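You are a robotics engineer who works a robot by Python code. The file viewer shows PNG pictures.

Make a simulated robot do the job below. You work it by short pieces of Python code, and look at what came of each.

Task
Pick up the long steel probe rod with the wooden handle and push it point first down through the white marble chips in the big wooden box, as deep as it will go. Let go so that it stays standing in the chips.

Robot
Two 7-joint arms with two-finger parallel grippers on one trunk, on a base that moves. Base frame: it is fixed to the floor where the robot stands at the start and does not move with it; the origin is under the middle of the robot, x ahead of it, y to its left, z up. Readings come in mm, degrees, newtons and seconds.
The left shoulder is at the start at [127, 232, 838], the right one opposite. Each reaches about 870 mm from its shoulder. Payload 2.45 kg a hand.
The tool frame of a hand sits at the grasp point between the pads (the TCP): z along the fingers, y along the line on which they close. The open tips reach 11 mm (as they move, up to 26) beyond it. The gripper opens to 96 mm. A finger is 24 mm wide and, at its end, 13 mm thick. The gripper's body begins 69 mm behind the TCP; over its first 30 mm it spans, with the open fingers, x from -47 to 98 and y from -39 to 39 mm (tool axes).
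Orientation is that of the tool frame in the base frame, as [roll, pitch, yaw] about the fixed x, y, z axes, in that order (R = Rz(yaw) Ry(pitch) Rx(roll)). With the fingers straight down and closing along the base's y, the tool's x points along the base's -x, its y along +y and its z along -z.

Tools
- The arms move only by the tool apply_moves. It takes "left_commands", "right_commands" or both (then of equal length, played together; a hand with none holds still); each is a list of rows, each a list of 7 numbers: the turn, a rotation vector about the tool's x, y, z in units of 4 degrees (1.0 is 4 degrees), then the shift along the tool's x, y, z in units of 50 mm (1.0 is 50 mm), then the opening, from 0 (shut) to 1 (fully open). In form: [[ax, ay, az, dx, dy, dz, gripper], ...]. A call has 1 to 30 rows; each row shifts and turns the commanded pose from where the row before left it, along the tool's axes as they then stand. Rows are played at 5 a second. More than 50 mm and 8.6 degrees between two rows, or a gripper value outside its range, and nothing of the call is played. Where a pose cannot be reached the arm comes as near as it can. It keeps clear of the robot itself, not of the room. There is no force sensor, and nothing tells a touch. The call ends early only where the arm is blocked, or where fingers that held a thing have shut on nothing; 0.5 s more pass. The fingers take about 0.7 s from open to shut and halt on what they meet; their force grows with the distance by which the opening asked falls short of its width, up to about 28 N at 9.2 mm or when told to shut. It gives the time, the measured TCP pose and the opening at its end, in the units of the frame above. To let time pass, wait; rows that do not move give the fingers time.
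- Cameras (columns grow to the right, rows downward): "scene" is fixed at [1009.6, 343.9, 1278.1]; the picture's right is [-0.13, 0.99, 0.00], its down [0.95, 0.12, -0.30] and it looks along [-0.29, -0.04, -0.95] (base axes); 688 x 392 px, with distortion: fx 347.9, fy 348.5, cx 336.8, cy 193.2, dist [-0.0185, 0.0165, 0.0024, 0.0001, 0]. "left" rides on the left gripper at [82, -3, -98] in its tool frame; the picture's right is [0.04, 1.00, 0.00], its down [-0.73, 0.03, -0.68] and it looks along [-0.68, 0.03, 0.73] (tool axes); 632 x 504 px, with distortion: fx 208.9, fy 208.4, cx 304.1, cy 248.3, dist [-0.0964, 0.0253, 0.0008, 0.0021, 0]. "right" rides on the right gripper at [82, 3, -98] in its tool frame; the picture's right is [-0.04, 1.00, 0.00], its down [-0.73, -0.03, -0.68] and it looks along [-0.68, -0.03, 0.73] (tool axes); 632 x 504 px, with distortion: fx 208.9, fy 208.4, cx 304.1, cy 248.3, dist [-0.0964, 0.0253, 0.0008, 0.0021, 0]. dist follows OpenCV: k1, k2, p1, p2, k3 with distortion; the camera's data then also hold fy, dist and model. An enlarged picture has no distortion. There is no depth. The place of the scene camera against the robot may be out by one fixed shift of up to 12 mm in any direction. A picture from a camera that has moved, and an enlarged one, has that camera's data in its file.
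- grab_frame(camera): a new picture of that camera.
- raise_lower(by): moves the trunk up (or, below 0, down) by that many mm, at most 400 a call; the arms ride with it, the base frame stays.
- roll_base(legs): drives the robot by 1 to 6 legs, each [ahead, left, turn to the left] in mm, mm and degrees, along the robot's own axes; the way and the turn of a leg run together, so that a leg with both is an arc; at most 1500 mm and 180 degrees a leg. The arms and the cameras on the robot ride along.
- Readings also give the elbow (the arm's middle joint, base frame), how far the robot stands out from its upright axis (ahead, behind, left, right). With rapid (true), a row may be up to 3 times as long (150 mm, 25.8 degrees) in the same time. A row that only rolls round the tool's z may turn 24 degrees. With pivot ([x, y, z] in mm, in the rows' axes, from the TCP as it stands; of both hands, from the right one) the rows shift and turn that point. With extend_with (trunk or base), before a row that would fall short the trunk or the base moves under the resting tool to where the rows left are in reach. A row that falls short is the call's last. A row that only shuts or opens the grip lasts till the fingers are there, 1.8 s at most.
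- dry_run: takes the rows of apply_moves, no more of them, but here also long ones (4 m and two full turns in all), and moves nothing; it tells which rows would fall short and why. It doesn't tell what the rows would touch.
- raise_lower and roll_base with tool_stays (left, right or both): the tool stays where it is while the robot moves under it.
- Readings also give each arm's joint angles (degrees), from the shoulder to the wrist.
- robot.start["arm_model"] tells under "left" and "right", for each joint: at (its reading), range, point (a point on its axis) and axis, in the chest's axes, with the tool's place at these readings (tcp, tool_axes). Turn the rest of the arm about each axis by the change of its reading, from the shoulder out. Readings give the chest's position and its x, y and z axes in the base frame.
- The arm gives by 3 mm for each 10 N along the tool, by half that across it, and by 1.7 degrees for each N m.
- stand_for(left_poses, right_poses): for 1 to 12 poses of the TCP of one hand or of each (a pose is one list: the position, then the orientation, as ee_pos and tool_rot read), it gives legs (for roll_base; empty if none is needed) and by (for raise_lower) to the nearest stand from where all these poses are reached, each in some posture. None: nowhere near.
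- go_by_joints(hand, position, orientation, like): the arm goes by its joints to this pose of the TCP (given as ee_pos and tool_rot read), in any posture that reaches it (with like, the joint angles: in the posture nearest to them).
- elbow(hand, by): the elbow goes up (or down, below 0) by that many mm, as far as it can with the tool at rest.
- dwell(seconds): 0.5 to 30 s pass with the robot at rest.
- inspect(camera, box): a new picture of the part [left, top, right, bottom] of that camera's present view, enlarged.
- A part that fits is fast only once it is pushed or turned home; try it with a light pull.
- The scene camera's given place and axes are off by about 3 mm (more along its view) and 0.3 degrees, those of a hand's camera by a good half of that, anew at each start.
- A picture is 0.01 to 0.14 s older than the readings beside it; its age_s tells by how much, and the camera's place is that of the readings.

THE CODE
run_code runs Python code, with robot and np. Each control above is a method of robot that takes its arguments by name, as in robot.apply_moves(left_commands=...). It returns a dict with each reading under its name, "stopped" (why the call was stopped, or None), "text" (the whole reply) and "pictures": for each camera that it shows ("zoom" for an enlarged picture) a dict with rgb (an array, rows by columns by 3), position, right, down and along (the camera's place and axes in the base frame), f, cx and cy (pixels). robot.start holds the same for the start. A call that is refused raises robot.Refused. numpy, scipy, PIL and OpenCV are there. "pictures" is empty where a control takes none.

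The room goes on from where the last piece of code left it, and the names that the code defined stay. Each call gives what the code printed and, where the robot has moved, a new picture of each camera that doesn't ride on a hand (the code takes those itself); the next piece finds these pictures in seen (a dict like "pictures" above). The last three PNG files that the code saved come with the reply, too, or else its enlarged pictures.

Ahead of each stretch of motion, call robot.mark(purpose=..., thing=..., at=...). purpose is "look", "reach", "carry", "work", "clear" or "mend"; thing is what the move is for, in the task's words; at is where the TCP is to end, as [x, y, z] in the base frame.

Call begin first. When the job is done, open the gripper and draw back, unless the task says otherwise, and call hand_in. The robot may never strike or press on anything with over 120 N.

Request:
begin()

```text
The code runs in /workdir/runs/start0.
time_s: 0.0
left_ee_pos: [433.6, 450.3, 446.0]
left_tool_rot: [180.0, -0.1, -180.0]
left_grip_width: 96.1
left_joint angles: [20.6, 55.1, 4.5, 113.3, 55.2, -95.8, 16.5]
left_elbow: [116.6, 517.3, 637.4]
right_ee_pos: [521.3, -26.2, 492.1]
right_tool_rot: [-180.0, -0.1, 180.0]
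right_grip_width: 96.2
right_joint angles: [87.0, 20.0, -71.2, 102.6, -121.2, 101.1, -106.0]
right_elbow: [403.6, -320.0, 657.8]
trunk travel left (down, up): [-15.0, 552.0]
robot x, y, heading: [0.4, -2.2, 0.0]
stands out: [569.0, 275.0, 594.0, 388.0]
chest position: [116.7, 2.3, 846.0]
chest axes: [[0.8476, -0.0012, -0.5306], [0.0, 1.0, -0.0023], [0.5306, 0.0019, 0.8476]]
at 0 s; pictures: scene
```

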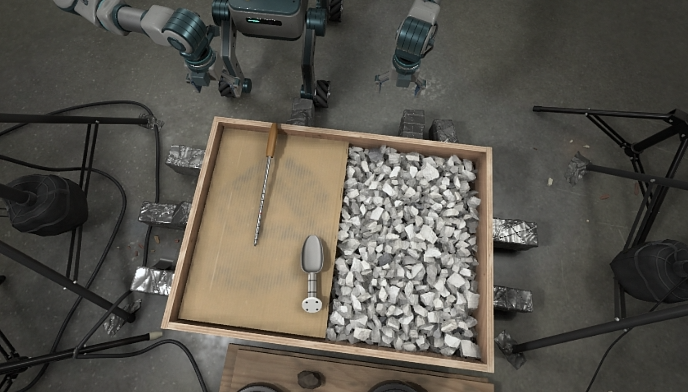

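```python
import numpy as np, cv2
from PIL import Image
print(robot.start.keys())
print(robot.start['arm_model'])
p=robot.start['pictures']['scene']
print({k:v for k,v in p.items() if k!='rgb'})
z=robot.inspect(camera='scene',box=[150,100,510,385]); print(z['text'])
Image.fromarray(z['pictures']['zoom']['rgb']).save('a.png')
l=robot.grab_frame(camera='left'); r=robot.grab_frame(camera='right')
print(l['text'],r['text'])
Image.fromarray(l['pictures']['left']['rgb']).save('l.png')
Image.fromarray(r['pictures']['right']['rgb']).save('r.png')
```

```text
dict_keys(['stopped', 'text', 'time_s', 'left_ee_pos', 'left_tool_rot', 'left_grip_width', 'left_joint angles', 'left_elbow', 'right_ee_pos', 'right_tool_rot', 'right_grip_width', 'right_joint angles', 'right_elbow', 'trunk travel left (down, up)', 'robot x, y, heading', 'stands out', 'chest position', 'chest axes', 'pictures', 'arm_model'])
{'left': {'at': [20.64, 55.14, 4.51, 113.33, 55.17, -95.76, 16.55], 'range': [[-66.0, 170.0], [-23.0, 147.0], [-147.0, 147.0], [2.0, 144.0], [-164.0, 164.0], [-115.0, 115.0], [-172.0, 172.0]], 'point': [[14.3, 159.5, -0.8], [14.2, 230.5, -0.6], [35.2, 315.1, -55.4], [111.8, 513.9, -170.5], [204.7, 508.6, -120.1], [366.8, 447.4, 7.9], [396.2, 447.7, -38.6]], 'axis': [[0.0012, -1.0, -0.0019], [0.9336, 0.0004, 0.3583], [-0.2038, -0.8219, 0.532], [0.3672, -0.5679, -0.7366], [-0.7526, 0.284, -0.5941], [-0.2389, -0.9585, -0.1555], [-0.535, -0.0038, 0.8449]], 'slides': [False, False, False, False, False, False, False], 'tcp': [477.3, 448.2, -166.7], 'tool_axes': [[-0.8449, 0.0002, -0.535], [-0.0019, 1.0, 0.0033], [0.535, 0.0038, -0.8449]]}, 'right': {'at': [87.0, 19.99, -71.21, 102.64, -121.22, 101.14, -105.98], 'range': [[-66.0, 170.0], [-23.0, 147.0], [-147.0, 147.0], [2.0, 144.0], [-164.0,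 164.0], [-115.0, 115.0], [-172.0, 172.0]], 'point': [[14.7, -163.3, -1.4], [14.8, -234.3, -1.5], [111.5, -269.4, -6.0], [347.4, -324.2, -7.2], [390.0, -232.8, 25.0], [416.6, -29.8, 92.0], [446.0, -29.6, 45.5]], 'axis': [[0.0012, -1.0, -0.0019], [-0.046, 0.0019, -0.9989], [0.9392, -0.3407, -0.0439], [-0.0661, -0.3046, 0.9502], [0.1234, 0.9425, 0.3107], [-0.8125, 0.2757, -0.5136], [0.5351, 0.0034, -0.8448]], 'slides': [False, False, False, False, False, False, False], 'tcp': [527.1, -29.1, -82.6], 'tool_axes': [[-0.8448, 0.0003, -0.5351], [-0.0015, 1.0, 0.003], [0.5351, 0.0034, -0.8448]]}}
{'position': array([1009.6,  343.9, 1278.1]), 'right': array([-0.1266,  0.992 ,  0.    ]), 'down': array([ 0.9472,  0.1209, -0.2969]), 'along': array([-0.2945, -0.0376, -0.9549]), 'f': 347.9, 'cx': 336.8, 'cy': 193.2, 'fy': 348.5, 'dist': array([-0.0185,  0.0165,  0.0024,  0.0001,  0.    ]), 'model': 'radial', 'age_s': 0.088}
1.36 times; it has an f, cx and cy of its own
taken taken
at 0 s; pictures: a.png, l.png, r.png
```

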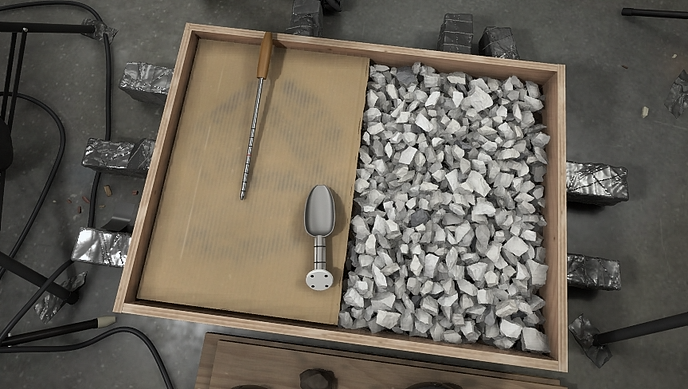

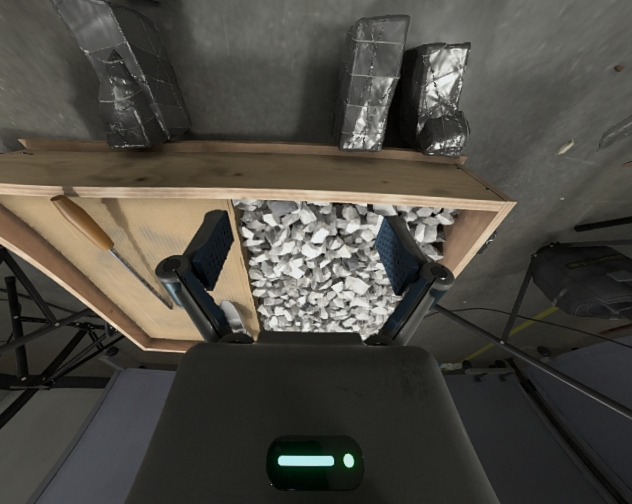

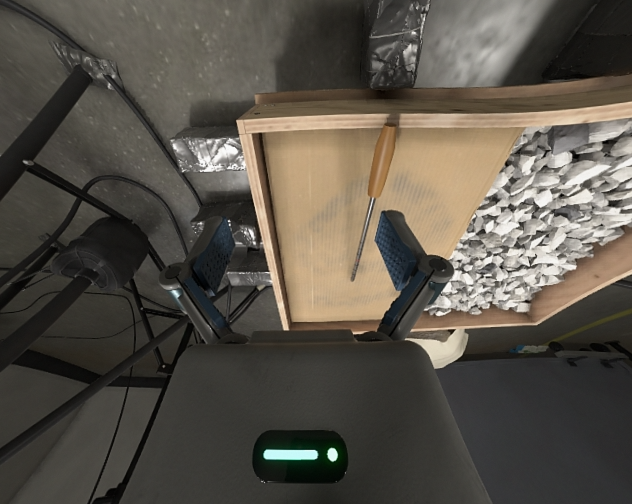

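```python
S0=robot.start['pictures']['scene']; L0=l['pictures']['left']; R0=r['pictures']['right']
zs=robot.inspect(camera='scene',box=[200,110,340,255])['pictures']['zoom']
zl=robot.inspect(camera='left',box=[30,180,200,320])['pictures']['zoom']
zr=robot.inspect(camera='right',box=[290,105,460,295])['pictures']['zoom']
for n,z in (('zs',zs),('zl',zl),('zr',zr)):
    print({k:v for k,v in z.items() if k!='rgb'}, z['rgb'].shape)
    Image.fromarray(z['rgb']).resize((z['rgb'].shape[1]*2,z['rgb'].shape[0]*2),Image.LANCZOS).save(n+'.png')
```

```text
{'position': array([1009.6,  343.9, 1278.1]), 'right': array([-0.1266,  0.992 ,  0.    ]), 'down': array([ 0.9472,  0.1209, -0.2969]), 'along': array([-0.2945, -0.0376, -0.9549]), 'f': 930.6, 'cx': 523.4, 'cy': 223.4, 'age_s': 0.088} (389, 688, 3)
{'position': array([351.6, 446.8, 545.5]), 'right': array([-0.0405,  0.9992, -0.    ]), 'down': array([0.7347, 0.0297, 0.6778]), 'along': array([ 0.6771,  0.0275, -0.7353]), 'f': 668.4, 'cx': 974.0, 'cy': 247.6, 'age_s': 0.049} (504, 632, 3)
{'position': array([439. , -23.3, 591.2]), 'right': array([ 4.080e-02,  9.992e-01, -9.000e-04]), 'down': array([ 0.7345, -0.0293,  0.6779]), 'along': array([ 0.6774, -0.0284, -0.7351]), 'f': 514.0, 'cx': 127.3, 'cy': 383.3, 'age_s': 0.042} (504, 632, 3)
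at 0 s; pictures: zs.png, zl.png, zr.png
```

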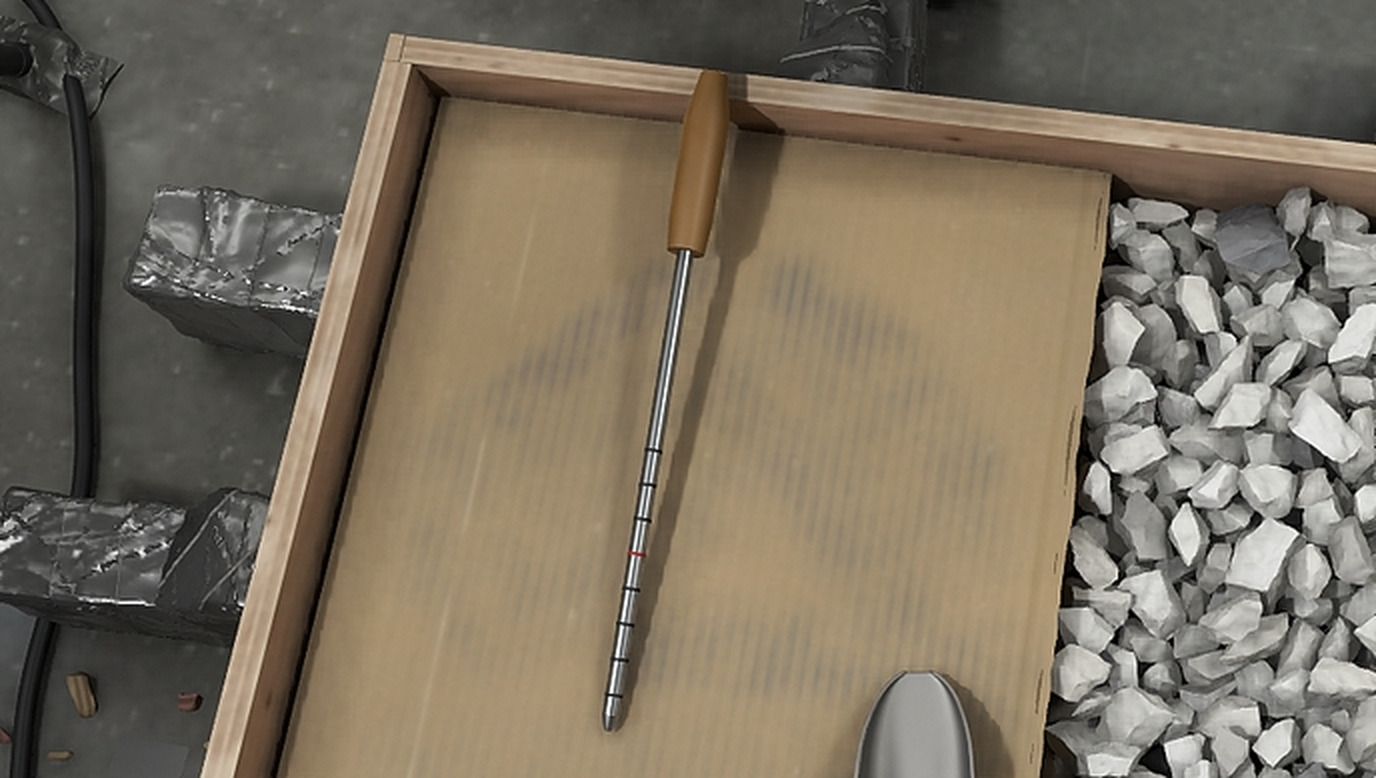

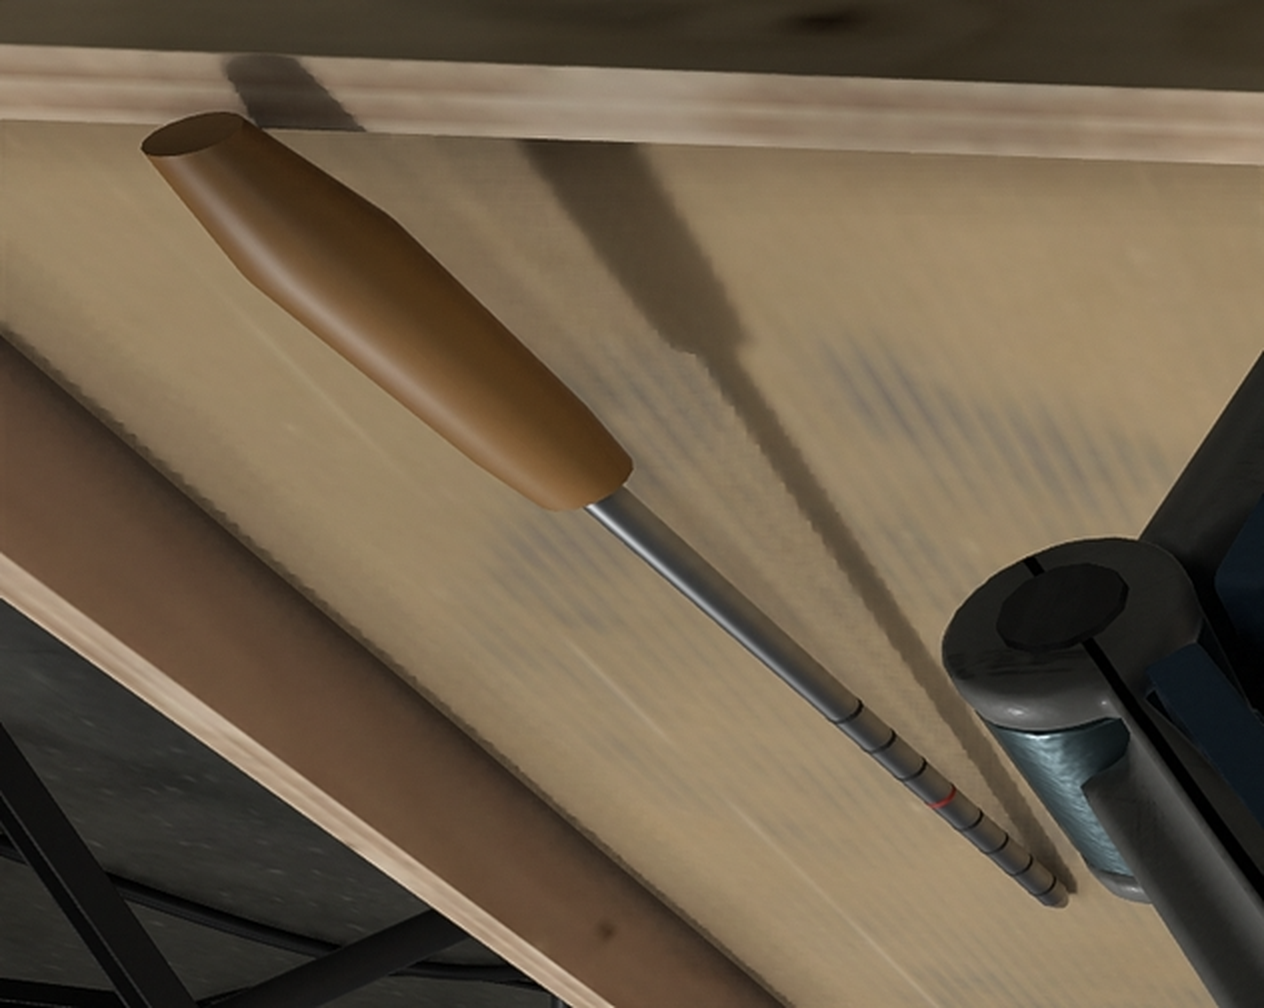

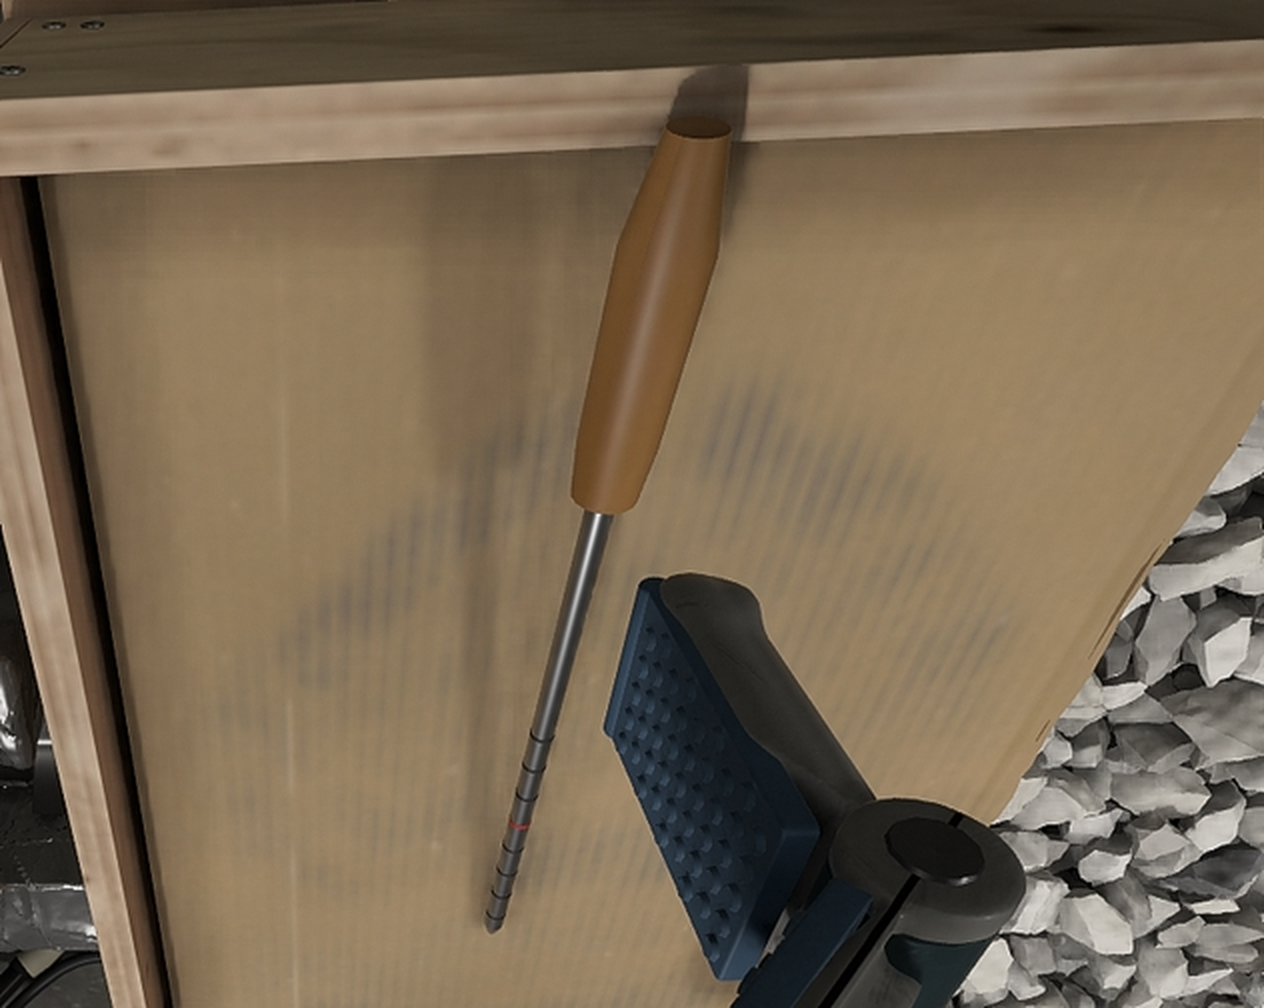

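```python
def ray(p,u,v,s=1):
    u=(u+.5)/s-.5; v=(v+.5)/s-.5
    if 'dist' in p and p.get('dist') is not None:
        K=np.array([[p['f'],0,p['cx']],[0,p.get('fy',p['f']),p['cy']],[0,0,1]])
        x,y=cv2.undistortPointsIter(np.array([[[u,v]]],float),K,np.array(p['dist']),None,None,(3,100,1e-9))[0,0]
    else: x=(u-p['cx'])/p['f']; y=(v-p['cy'])/p['f']
    d=x*np.array(p['right'])+y*np.array(p['down'])+np.array(p['along'])
    return np.array(p['position'],float),d/np.linalg.norm(d)
def tri(*rs):
    A=np.zeros((3,3));b=np.zeros(3)
    for o,d in rs:
        M=np.eye(3)-np.outer(d,d);A+=M;b+=M@o
    X=np.linalg.solve(A,b)
    return X.round(1),[round(float(np.linalg.norm(np.cross(X-o,d))),1) for o,d in rs]
def atz(r,z): o,d=r; return (o+d*(z-o[2])/d[2]).round(1)
def proj(p,X,s=1):
    q=np.array(X,float)-p['position']; c=np.array([q@p['right'],q@p['down'],q@p['along']]); x,y=c[:2]/c[2]
    if p.get('dist') is not None:
        k1,k2,p1,p2,k3=p['dist'];r2=x*x+y*y;k=1+k1*r2+k2*r2*r2+k3*r2**3
        x,y=x*k+2*p1*x*y+p2*(r2+2*x*x),y*k+p1*(r2+2*y*y)+2*p2*x*y
    return np.array([(p['f']*x+p['cx']+.5)*s-.5,(p.get('fy',p['f'])*y+p['cy']+.5)*s-.5])
pts={'butt':((714,73),(193,134),(699,127)),'neck':((686,248),(592,484),(603,499)),'m8':((653,451),(848,711),(541,737)),'red':((637,553),(941,797),(518,825)),'tip':((610,731),(1063,905),(492,933))}
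for k,(a,b,c) in pts.items():
    rs=[ray(zs,*a,2),ray(zl,*b,2),ray(zr,*c,2)]
    print(k,tri(*rs),tri(*rs[1:]),tri(rs[0],rs[2]))
print('near right outer',tri(ray(zs,390,34,2),ray(R0,237,121)))
print('near left outer',tri(ray(S0,492,147),ray(L0,517,202)))
print('far right outer',tri(ray(S0,162,328),ray(L0,146,351)))
print('far left',tri(ray(S0,494,372),ray(R0,535,324)))
zc=robot.inspect(camera='scene',box=[320,135,500,375])['pictures']['zoom']
Image.fromarray(zc['rgb']).resize((zc['rgb'].shape[1]*2,zc['rgb'].shape[0]*2),Image.LANCZOS).save('zc.png')
zlc=robot.inspect(camera='left',box=[220,130,530,340])['pictures']['zoom']
Image.fromarray(zlc['rgb']).resize((1264,1008),Image.LANCZOS).save('zlc.png')
zrc=robot.inspect(camera='right',box=[420,70,632,330])['pictures']['zoom']
Image.fromarray(zrc['rgb']).resize((1264,1008),Image.LANCZOS).save('zrc.png')
```

```text
butt (array([500.3,  83.6, 290.4]), [3.9, 2.5, 2.5]) (array([500.4,  86.4, 289.4]), [0.6, 0.6]) (array([500.9,  82.5, 296. ]), [2.0, 2.0])
neck (array([609.7,  84.6, 277.8]), [4.4, 3.8, 1.3]) (array([611.8,  86.6, 275. ]), [0.4, 0.4]) (array([608.6,  82.9, 282.9]), [1.3, 1.3])
m8 (array([728.5,  84.4, 262.2]), [3.8, 3.1, 1.4]) (array([730.5,  86.1, 260.1]), [0.8, 0.8]) (array([727.3,  83.2, 265.9]), [1.6, 1.6])
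red (array([787.7,  84.6, 256.1]), [3.4, 3.4, 1.3]) (array([791.1,  85.6, 253.3]), [0.9, 0.9]) (array([786.3,  83.3, 259.6]), [0.8, 0.8])
tip (array([885.8,  85.4, 243.1]), [2.5, 2.1, 1.0]) (array([887.5,  86.5, 241.8]), [0.7, 0.7]) (array([884.9,  84.6, 245.3]), [1.2, 1.2])
near right outer (array([ 491.6, -119.5,  277.7]), [3.1, 3.1])
near left outer (array([486.3, 772.4, 280.8]), [3.4, 3.4])
far right outer (array([1138.6, -111.4,  276.9]), [4.2, 4.2])
far left (array([1133.1,  773.1,  271.2]), [2.1, 2.1])
at 0 s; pictures: zc.png, zlc.png, zrc.png
```

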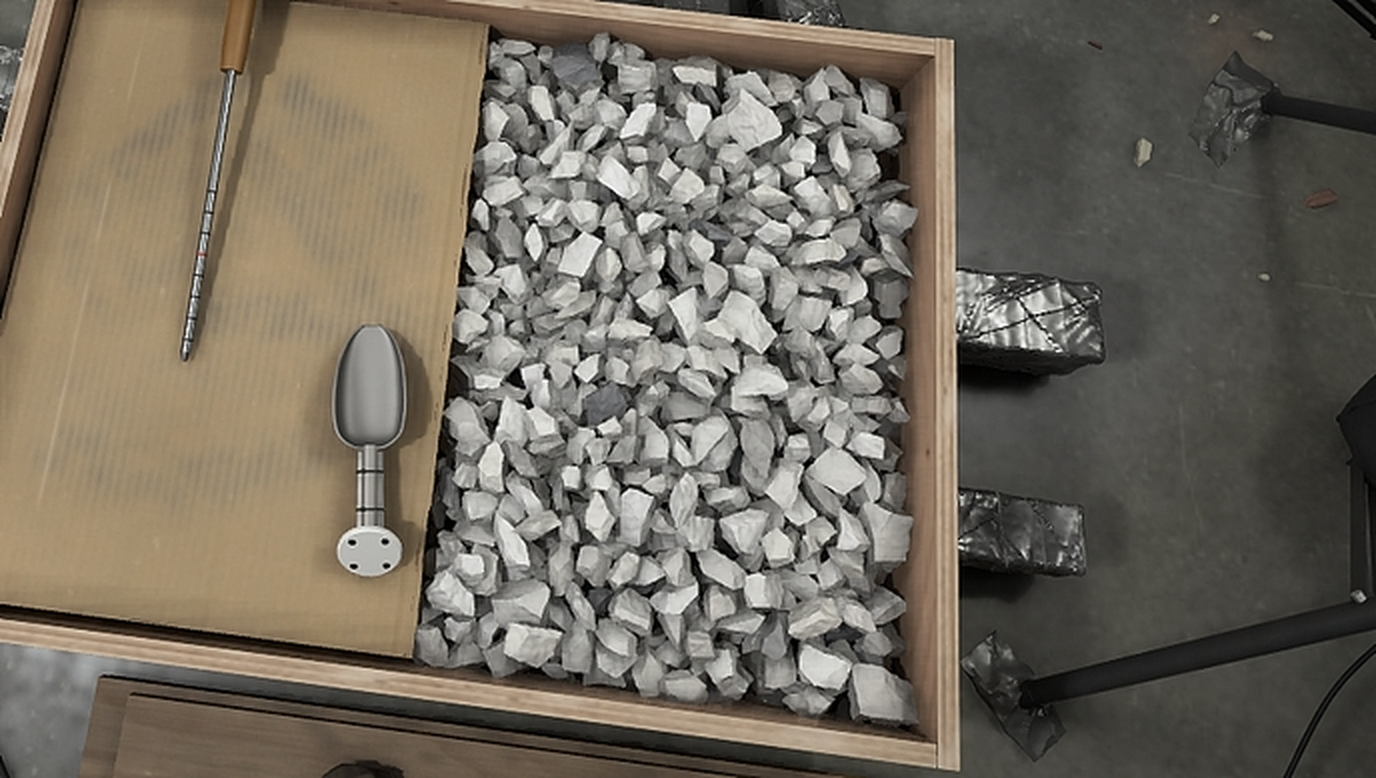

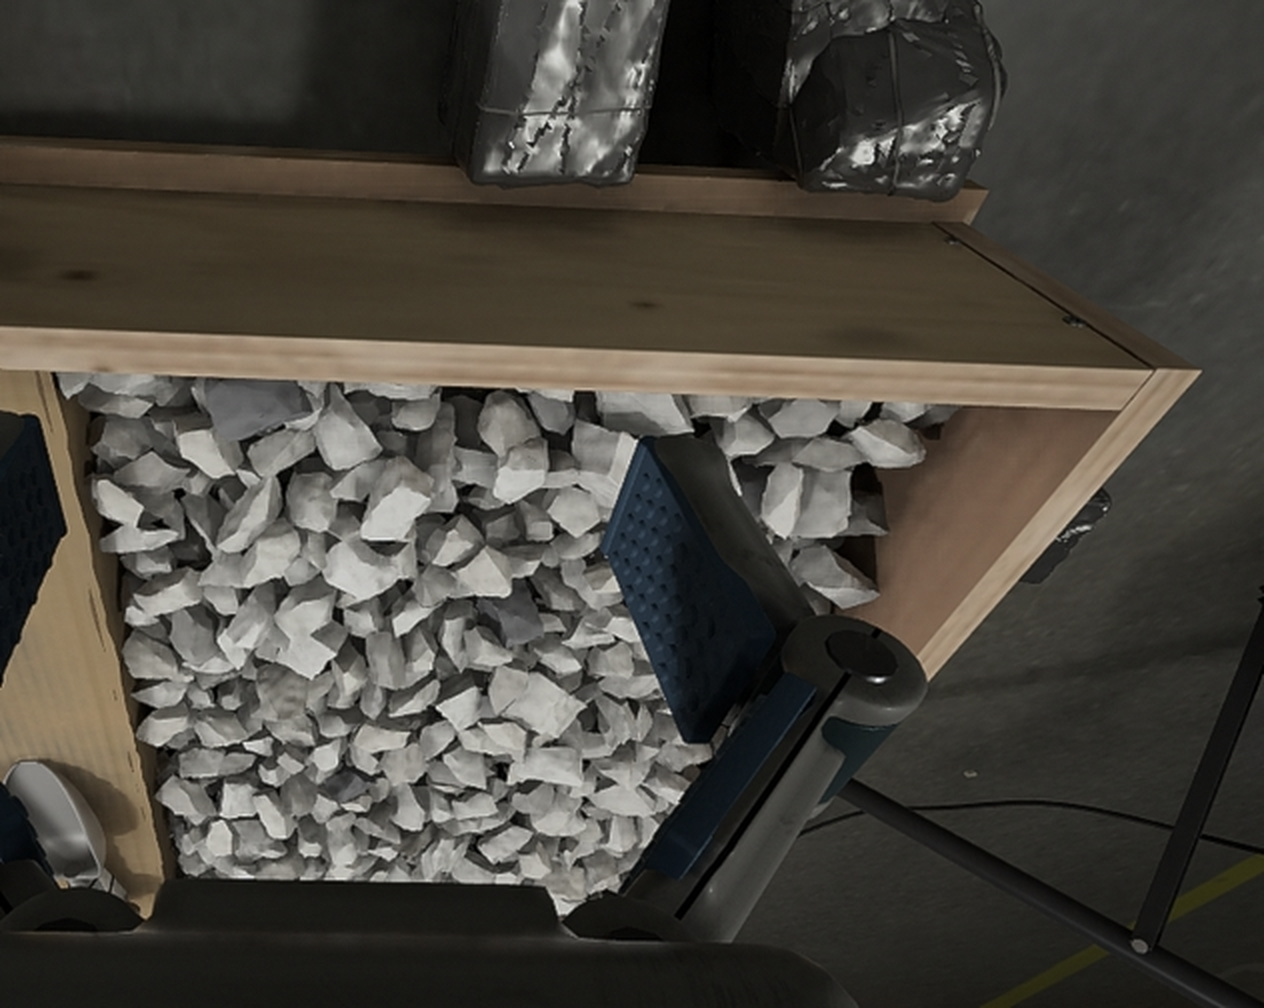

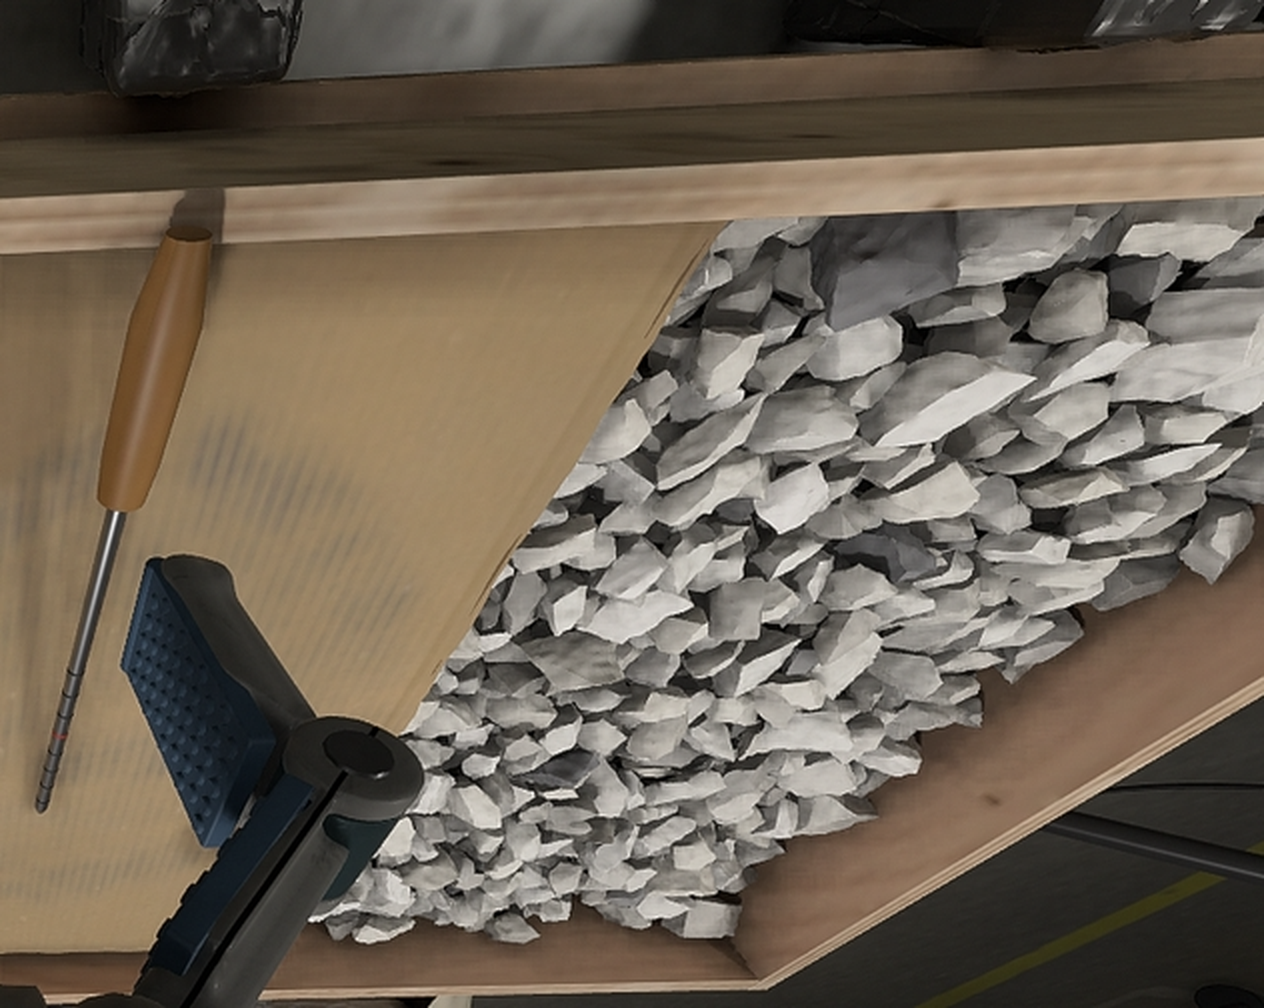

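```python
print('dark chip',tri(ray(zc,606,403,2),ray(zlc,345,785,2),ray(zrc,560,770,2)))
print('white chip',tri(ray(zc,580,255,2),ray(zlc,305,635,2),ray(zrc,632,615,2)))
print('white chip2',tri(ray(zc,617,178,2),ray(zlc,392,512,2),ray(zrc,795,497,2)))
print('big chip',tri(ray(zc,745,320,2),ray(zlc,535,705,2)))
print('dark near',tri(ray(zc,570,85,2),ray(zlc,222,440,2),ray(zrc,832,328,2)))
o,d=ray(zlc,966,224,2); print('wall foot',o+d*(488-o[0])/d[0], o+d*(772-o[1])/d[1])
o,d=ray(zlc,1200,371,2); print('wall top',o+d*(488-o[0])/d[0], o+d*(772-o[1])/d[1])
for z in (0,20,40,60,90): print(z,atz(ray(zlc,989,190,2),z))
print('cardboard edge',atz(ray(zc,489,25,2),235),atz(ray(zc,413,657,2),235))
print('rim inner/outer',atz(ray(zr,760,141,2),277),atz(ray(zr,760,63,2),277),atz(ray(zl,400,132,2),277),atz(ray(zl,400,60,2),277))
print('handle w',atz(ray(zr,617,248,2),285),atz(ray(zr,719,255,2),285),atz(ray(zr,667,126,2),289.4),atz(ray(zr,731,128,2),289.4),atz(ray(zr,577,440,2),278),atz(ray(zr,657,450,2),278))
print('scoop',atz(ray(zc,370,326,2),245),atz(ray(zc,370,552,2),270))
for uv in ((303,99),(412,110),(443,120)): print('brick',atz(ray(S0,*uv),90))
for uv in ((320,106),(228,97)): print('wheel',atz(ray(S0,*uv),70))
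zz=robot.inspect(camera='scene',box=[130,0,470,150])['pictures']['zoom']
Image.fromarray(zz['rgb']).resize((zz['rgb'].shape[1]*2,zz['rgb'].shape[0]*2),Image.LANCZOS).save('zz.png')
zc2=robot.inspect(camera='scene',box=[345,150,475,250])['pictures']['zoom']
im=cv2.resize(zc2['rgb'],None,fx=2,fy=2,interpolation=cv2.INTER_CUBIC)
for x in range(550,851,50):
    for y in range(400,751,50):
        u,v=proj(zc2,[x,y,200],2); cv2.circle(im,(int(u),int(v)),3,(255,0,0),-1)
        if x%100==0 and y%100==0: cv2.putText(im,f'{x},{y}',(int(u)+3,int(v)-3),0,.45,(255,0,0),1)
Image.fromarray(im).save('zc2.png')
```

```text
dark chip (array([872.5, 473.1, 225.4]), [2.1, 3.0, 1.6])
white chip (array([731. , 440.1, 212.5]), [4.5, 7.0, 6.6])
white chip2 (array([645.1, 479.4, 205.2]), [13.7, 18.9, 15.9])
big chip (array([776.1, 597.7, 220.9]), [1.6, 1.6])
dark near (array([562.4, 405.2, 234.1]), [2.6, 2.6, 1.1])
wall foot [488.         784.3198934  121.37839643] [483.02123136 772.         136.85935932]
wall top [488.         782.18199509 275.89312713] [483.85897827 772.         284.07822918]
0 [505.2 883.3   0. ]
20 [499.5 867.3  20. ]
40 [493.9 851.3  40. ]
60 [488.3 835.3  60. ]
90 [479.8 811.3  90. ]
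cardboard edge [508.8 319.6 235. ] [1108.8  324.2  235. ]
rim inner/outer [507.4 108.1 277. ] [489.9 103.  277. ] [504.6 114.6 277. ] [487.7 126.8 277. ]
handle w [530.2  72.8 285. ] [533.1 101.4 285. ] [500.4  78.4 289.4] [501.5  94.7 289.4] [589.3  73.5 278. ] [593.8  99.8 278. ]
scoop [831.3 246.2 245. ] [1027.9  277.2  270. ]
brick [277.1 116.9  90. ]
brick [271.6 543.5  90. ]
brick [299.6 664.4  90. ]
wheel [287.7 184.8  70. ]
wheel [ 292.8 -186.    70. ]
at 0 s; pictures: zz.png, zc2.png
```

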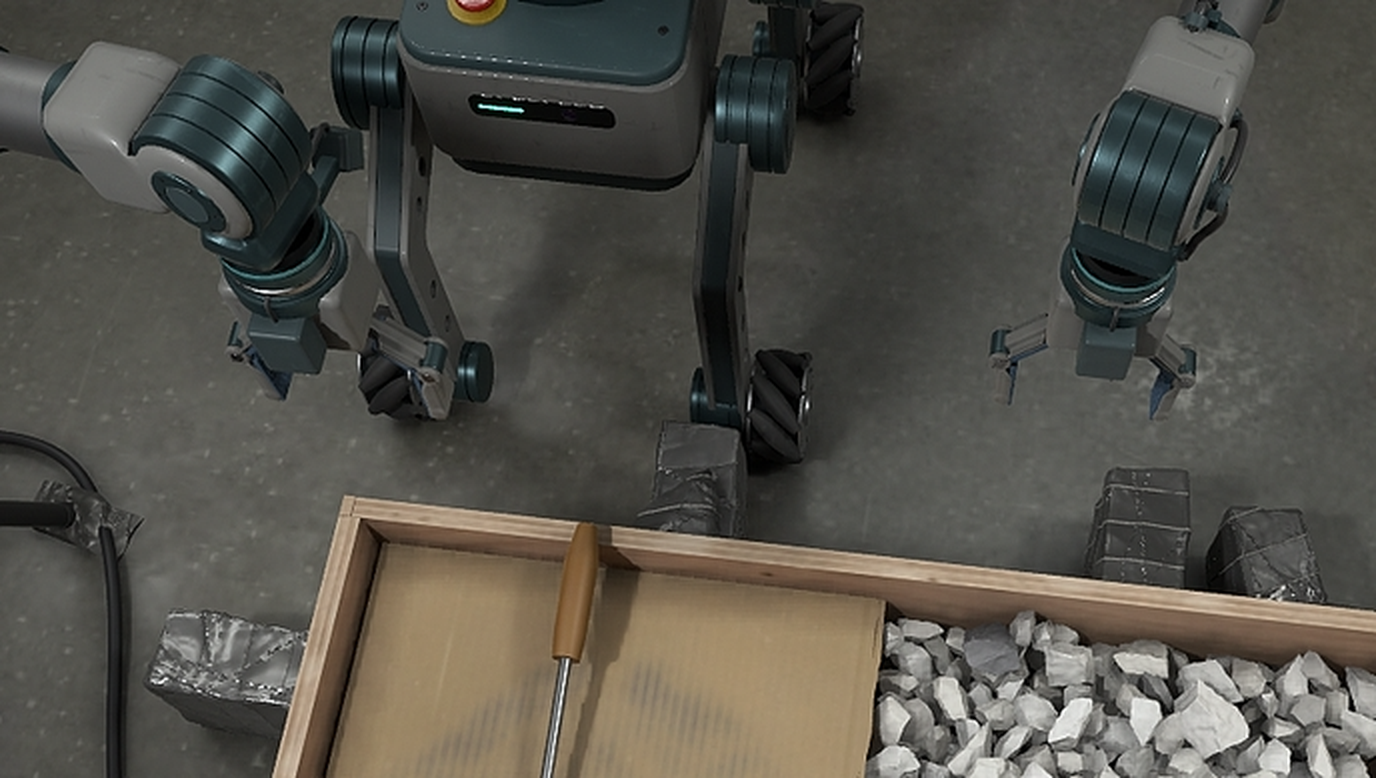

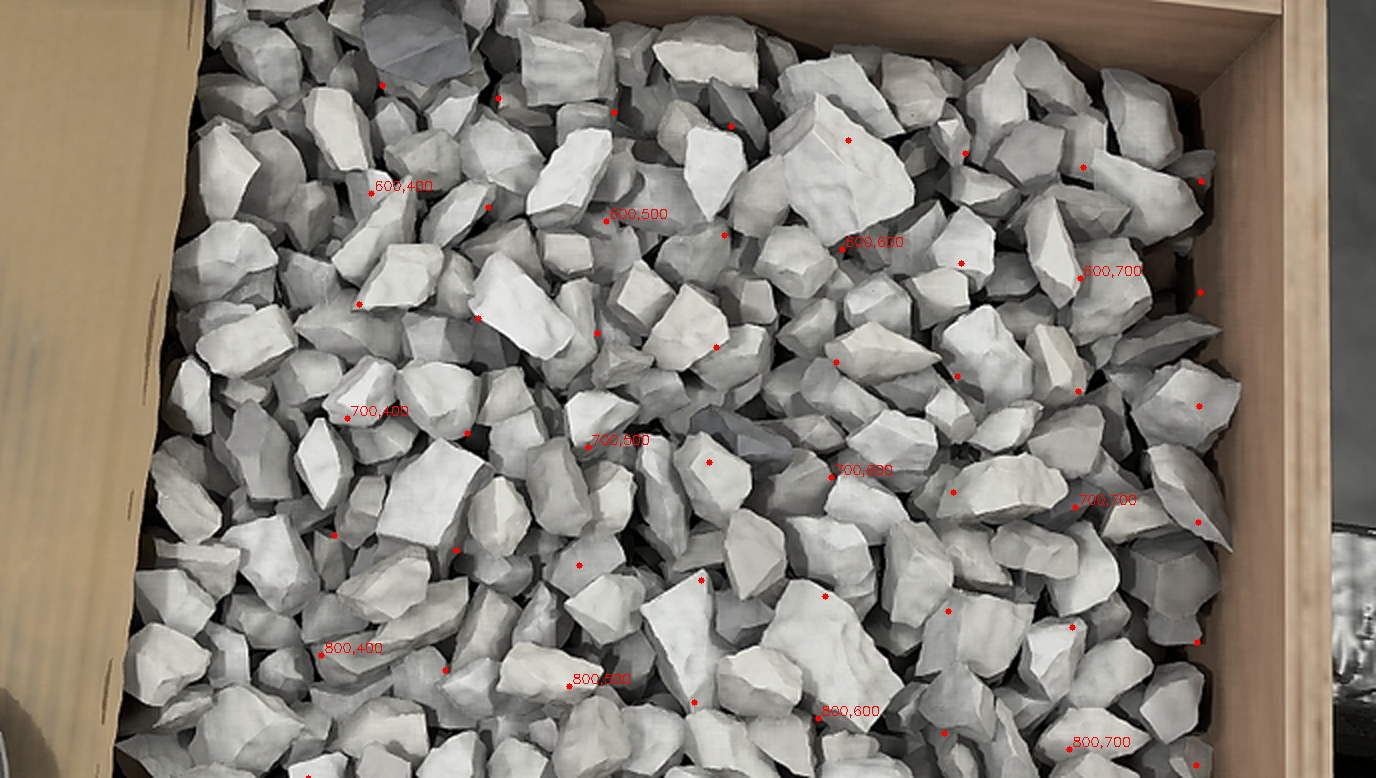

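```python
from scipy.spatial.transform import Rotation as Ro, Slerp
from scipy.interpolate import CubicSpline, PchipInterpolator
def RPY(r): return Ro.from_euler('xyz',r,degrees=True).as_matrix()
def toRPY(R): return Ro.from_matrix(R).as_euler('xyz',degrees=True).round(1)
def Rax(ax,d): return Ro.from_euler(ax,d,degrees=True).as_matrix()
Rd=np.diag([-1.,1,-1])
def Rt(a,yaw=0): return Rax('z',yaw)@Rax('y',-a)@Rd
def rows_from(p,R,poses):
    rows=[]
    for q,Q,g in poses:
        rv=Ro.from_matrix(R.T@Q).as_rotvec(degrees=True)/4; d=R.T@(np.array(q)-p)/50
        rows.append([*map(float,rv),*map(float,d),float(g)]); p,R=np.array(q,float),Q
    return rows
def stat(rows):
    a=np.array(rows); print(len(a),'rows; deg',(np.linalg.norm(a[:,:3],axis=1)*4).round(1),'mm',(np.linalg.norm(a[:,3:6],axis=1)*50).round(0))
butt=np.array([500.4,86.3,289.4]); tip=np.array([887.5,86.3,241.8]); ax=(tip-butt)/np.linalg.norm(tip-butt)
el=np.degrees(np.arcsin(-ax[2])); print(el,np.linalg.norm(tip-butt))
G=butt+58*ax; A=55
p0=np.array(robot.start['left_ee_pos']);R0_=RPY(robot.start['left_tool_rot'])
print(G,Rt(A))
for yaw in (-60,-90,-120,-150):
    poses=[([470,200,400],Rt(40),.7),([525,86.3,340],Rt(A),.65),(G,Rt(A),.65)]
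    for s in np.linspace(0,1,9)[1:]:
        q=G+(np.array([680,520,590])-G)*np.array([s,s**1.5,1-(1-s)**2])
        poses.append((q,Rt(A-(90-el)*s,yaw*s),0))
    poses+= [([680,520,z],Rt(A-90+el,yaw),0) for z in (520,450,380)]
    d=robot.dry_run(left_commands=rows_from(p0,R0_,poses)); print(yaw,d['text'])
print(d.keys())
```

```text
7.010220862343712 390.0156022520125
[557.96641496  86.3        282.32130883] [[-0.57357644  0.          0.81915204]
 [ 0.          1.          0.        ]
 [-0.81915204  0.         -0.57357644]]
-60 left hand would fall short: row 13, 14 (row 13: the arm is stretched; short by 7.0 mm and 0.0 degrees; no clear posture reaches the last pose from here; it does with the base 100.0 mm ahead and 0.0 to the left; it does with the tool turned by [13.0, -23.0, -14.0] degrees about the base axes; with extend_with the robot looks for a place from which the rows are in reach)
-90 every row is in reach
-120 every row is in reach
-150 every row is in reach
dict_keys(['stopped', 'text', 'every row is in reach', 'pictures'])
at 0 s; pictures: scene
```

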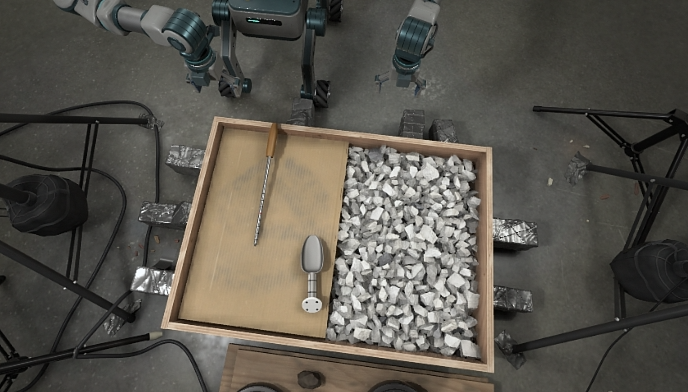

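```python
def bez(P,s):
    P=[np.array(x,float) for x in P]
    while len(P)>1: P=[a*(1-s)+b*s for a,b in zip(P[:-1],P[1:])]
    return P[0]
def ease(n):
    t=np.linspace(0,1,n+1)[1:]; return 0.3*t+0.7*(3*t**2-2*t**3)
cmd=[p0,R0_]
def go(poses,**k):
    global last
    rows=rows_from(cmd[0],cmd[1],poses)
    last=robot.apply_moves(left_commands=rows,**k)
    cmd[0],cmd[1]=np.array(poses[-1][0],float),poses[-1][1]
    print(last['text']); print('cmd',cmd[0].round(1),toRPY(cmd[1]))
    return last
def save(p,n,s=2): Image.fromarray(cv2.resize(p['rgb'],None,fx=s,fy=s,interpolation=cv2.INTER_CUBIC)).save(n)
PG=np.array([518,86.3,335.])
poses=[(bez([p0,[450,250,430],[475,86.3,395],PG],s),Rt(A*min(1,s*1.05)),1-0.35*s) for s in ease(13)]
rows=rows_from(p0,R0_,poses); stat(rows)
d=robot.dry_run(left_commands=rows); print(d['text'])
if d['every row is in reach']:
    robot.mark(purpose='reach',thing='probe rod with the wooden handle',at=G.round(1).tolist())
    go(poses)
    L1=robot.grab_frame(camera='left')['pictures']['left']; R1=robot.grab_frame(camera='right')['pictures']['right']
    save(L1,'l.png'); save(R1,'r.png')
    print(proj(L1,butt,2),proj(L1,tip,2))
```

```text
13 rows; deg [2.1 3.2 4.2 5.  5.5 5.9 6.  5.9 5.5 5.  4.2 2.5 0. ] mm [21. 33. 42. 47. 49. 48. 43. 37. 30. 23. 17. 12.  8.]
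every row is in reach
at 0 s; pictures: scene
```

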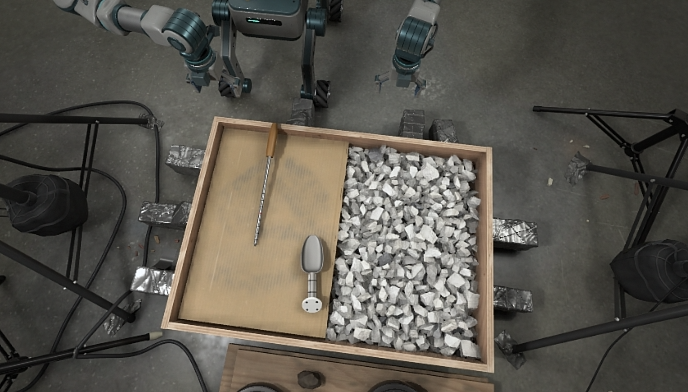

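```python
print(repr(d['every row is in reach']))
robot.mark(purpose='reach',thing='probe rod with the wooden handle',at=G.round(1).tolist())
go(poses)
L1=robot.grab_frame(camera='left')['pictures']['left']; R1=robot.grab_frame(camera='right')['pictures']['right']
save(L1,'l.png'); save(R1,'r.png')
print(proj(L1,butt,2),proj(L1,tip,2))
```

```text
''
time_s: 3.8
left_ee_pos: [518.9, 85.7, 336.8]
left_tool_rot: [-179.8, 55.2, -179.6]
left_grip_width: 64.0
left_joint angles: [24.5, 13.4, -40.3, 102.3, -39.8, -50.8, 59.4]
left_elbow: [104.6, 295.3, 499.7]
right_ee_pos: [521.4, -26.6, 492.1]
right_tool_rot: [-180.0, -0.1, 180.0]
right_grip_width: 96.2
right_joint angles: [87.0, 19.8, -71.3, 102.4, -121.2, 101.2, -106.0]
right_elbow: [407.3, -321.7, 658.8]
left joints allow a turn about the tool's z of: [310.0, -100.0]
trunk travel left (down, up): [-15.0, 552.0]
robot x, y, heading: [0.4, -2.2, 0.0]
stands out: [569.0, 275.0, 363.0, 388.0]
chest position: [115.1, 0.5, 847.6]
chest axes: [[0.8481, -0.0001, -0.5298], [0.0, 1.0, -0.0002], [0.5298, 0.0001, 0.8481]]
cmd [518.   86.3 335. ] [180.  55. 180.]
[621.90327537 286.69713659] [604.50824686 363.96124381]
at 4 s; pictures: scene, l.png, r.png
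```

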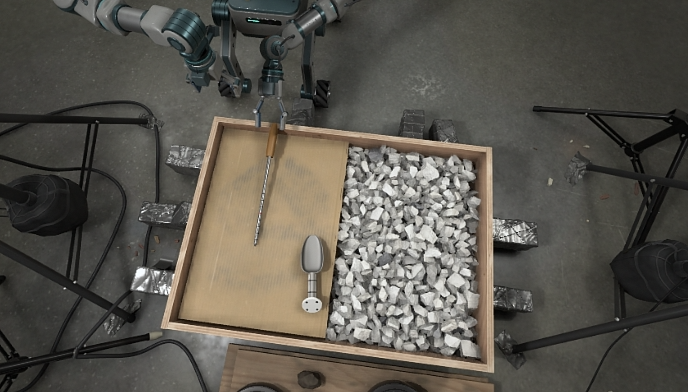

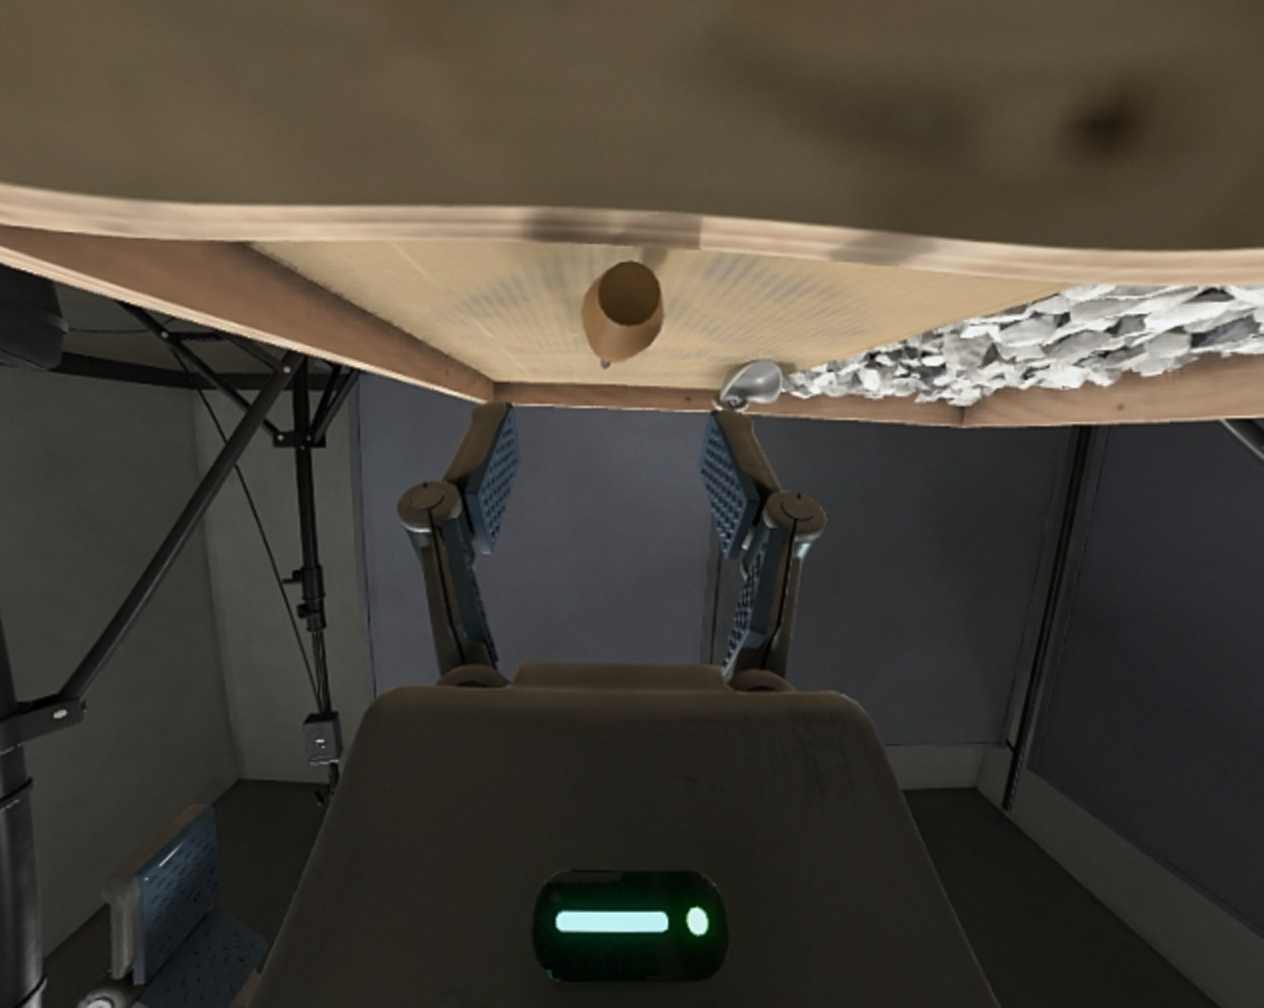

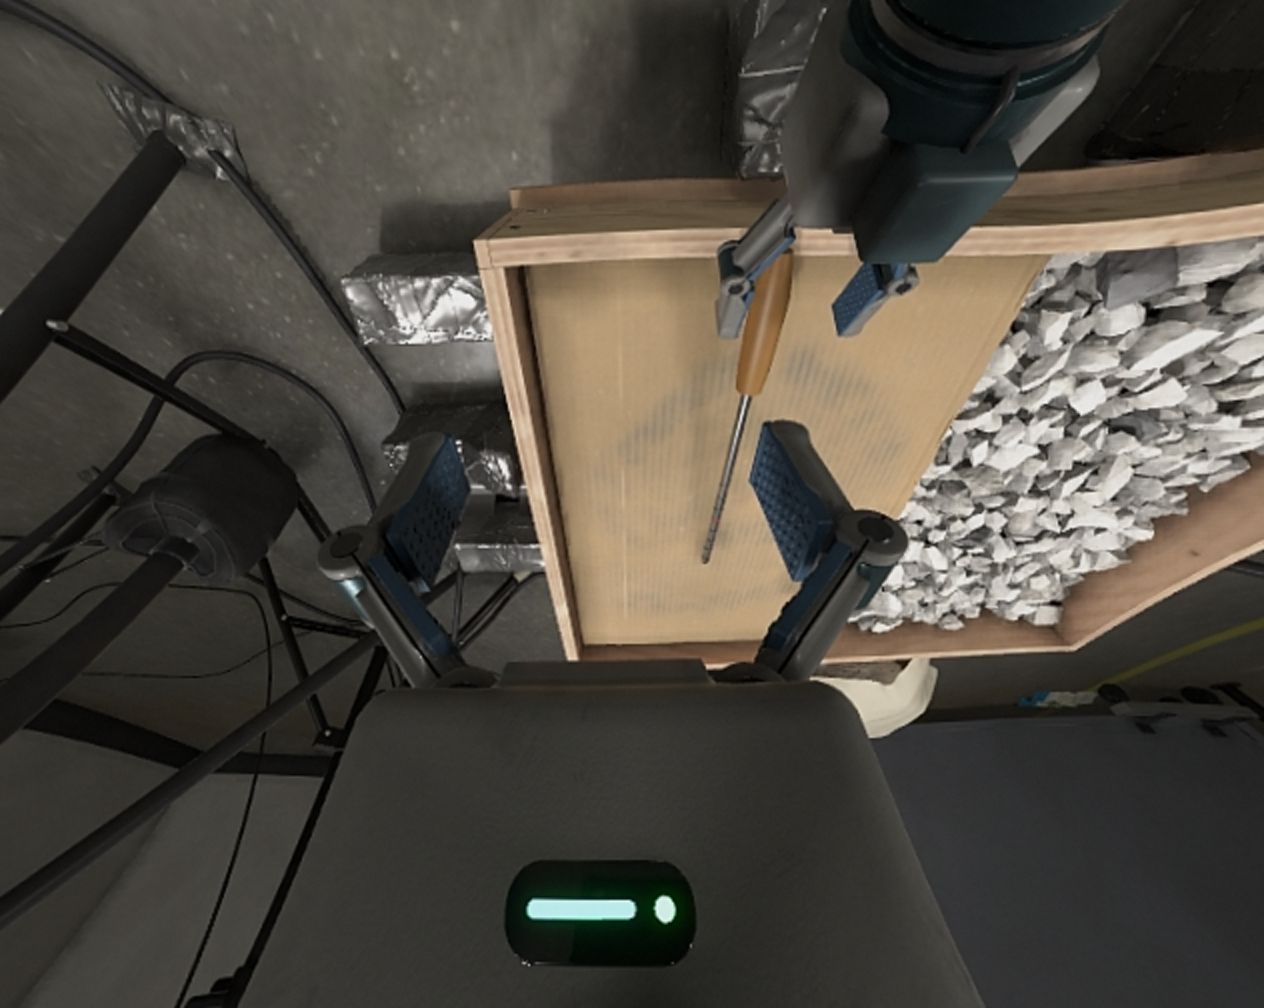

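```python
print(tri(ray(L1,630,293,2),ray(zl,193,134,2),ray(zr,699,127,2)), tri(ray(L1,630,293,2),ray(zl,193,134,2)))
print(tri(ray(L1,605,365,2),ray(zl,1063,905,2),ray(zr,492,933,2)))
o,d=ray(L1,630,293,2); print(o+d*(500.4-o[0])/d[0])
o,d=ray(L1,622,315,2); print(o+d*(533-o[0])/d[0])
for v,x in ((211,489),(245,507)):
    o,d=ray(L1,630,v,2); print(o+d*(x-o[0])/d[0])
zz=robot.inspect(camera='left',box=[250,90,380,200])['pictures']['zoom']; save(zz,'z.png')
```

```text
(array([500.2,  87.3, 290.3]), [1.3, 0.8, 1.2]) (array([499. ,  88.5, 291.1]), [0.3, 0.3])
(array([886.8,  86.7, 242.5]), [0.6, 1.0, 0.6])
[500.4         88.43191146 290.89814125]
[533.          88.1049577  287.16180993]
[489.          86.9824531  276.16694578]
[507.          88.33798081 275.79574797]
at 4 s; pictures: z.png
```

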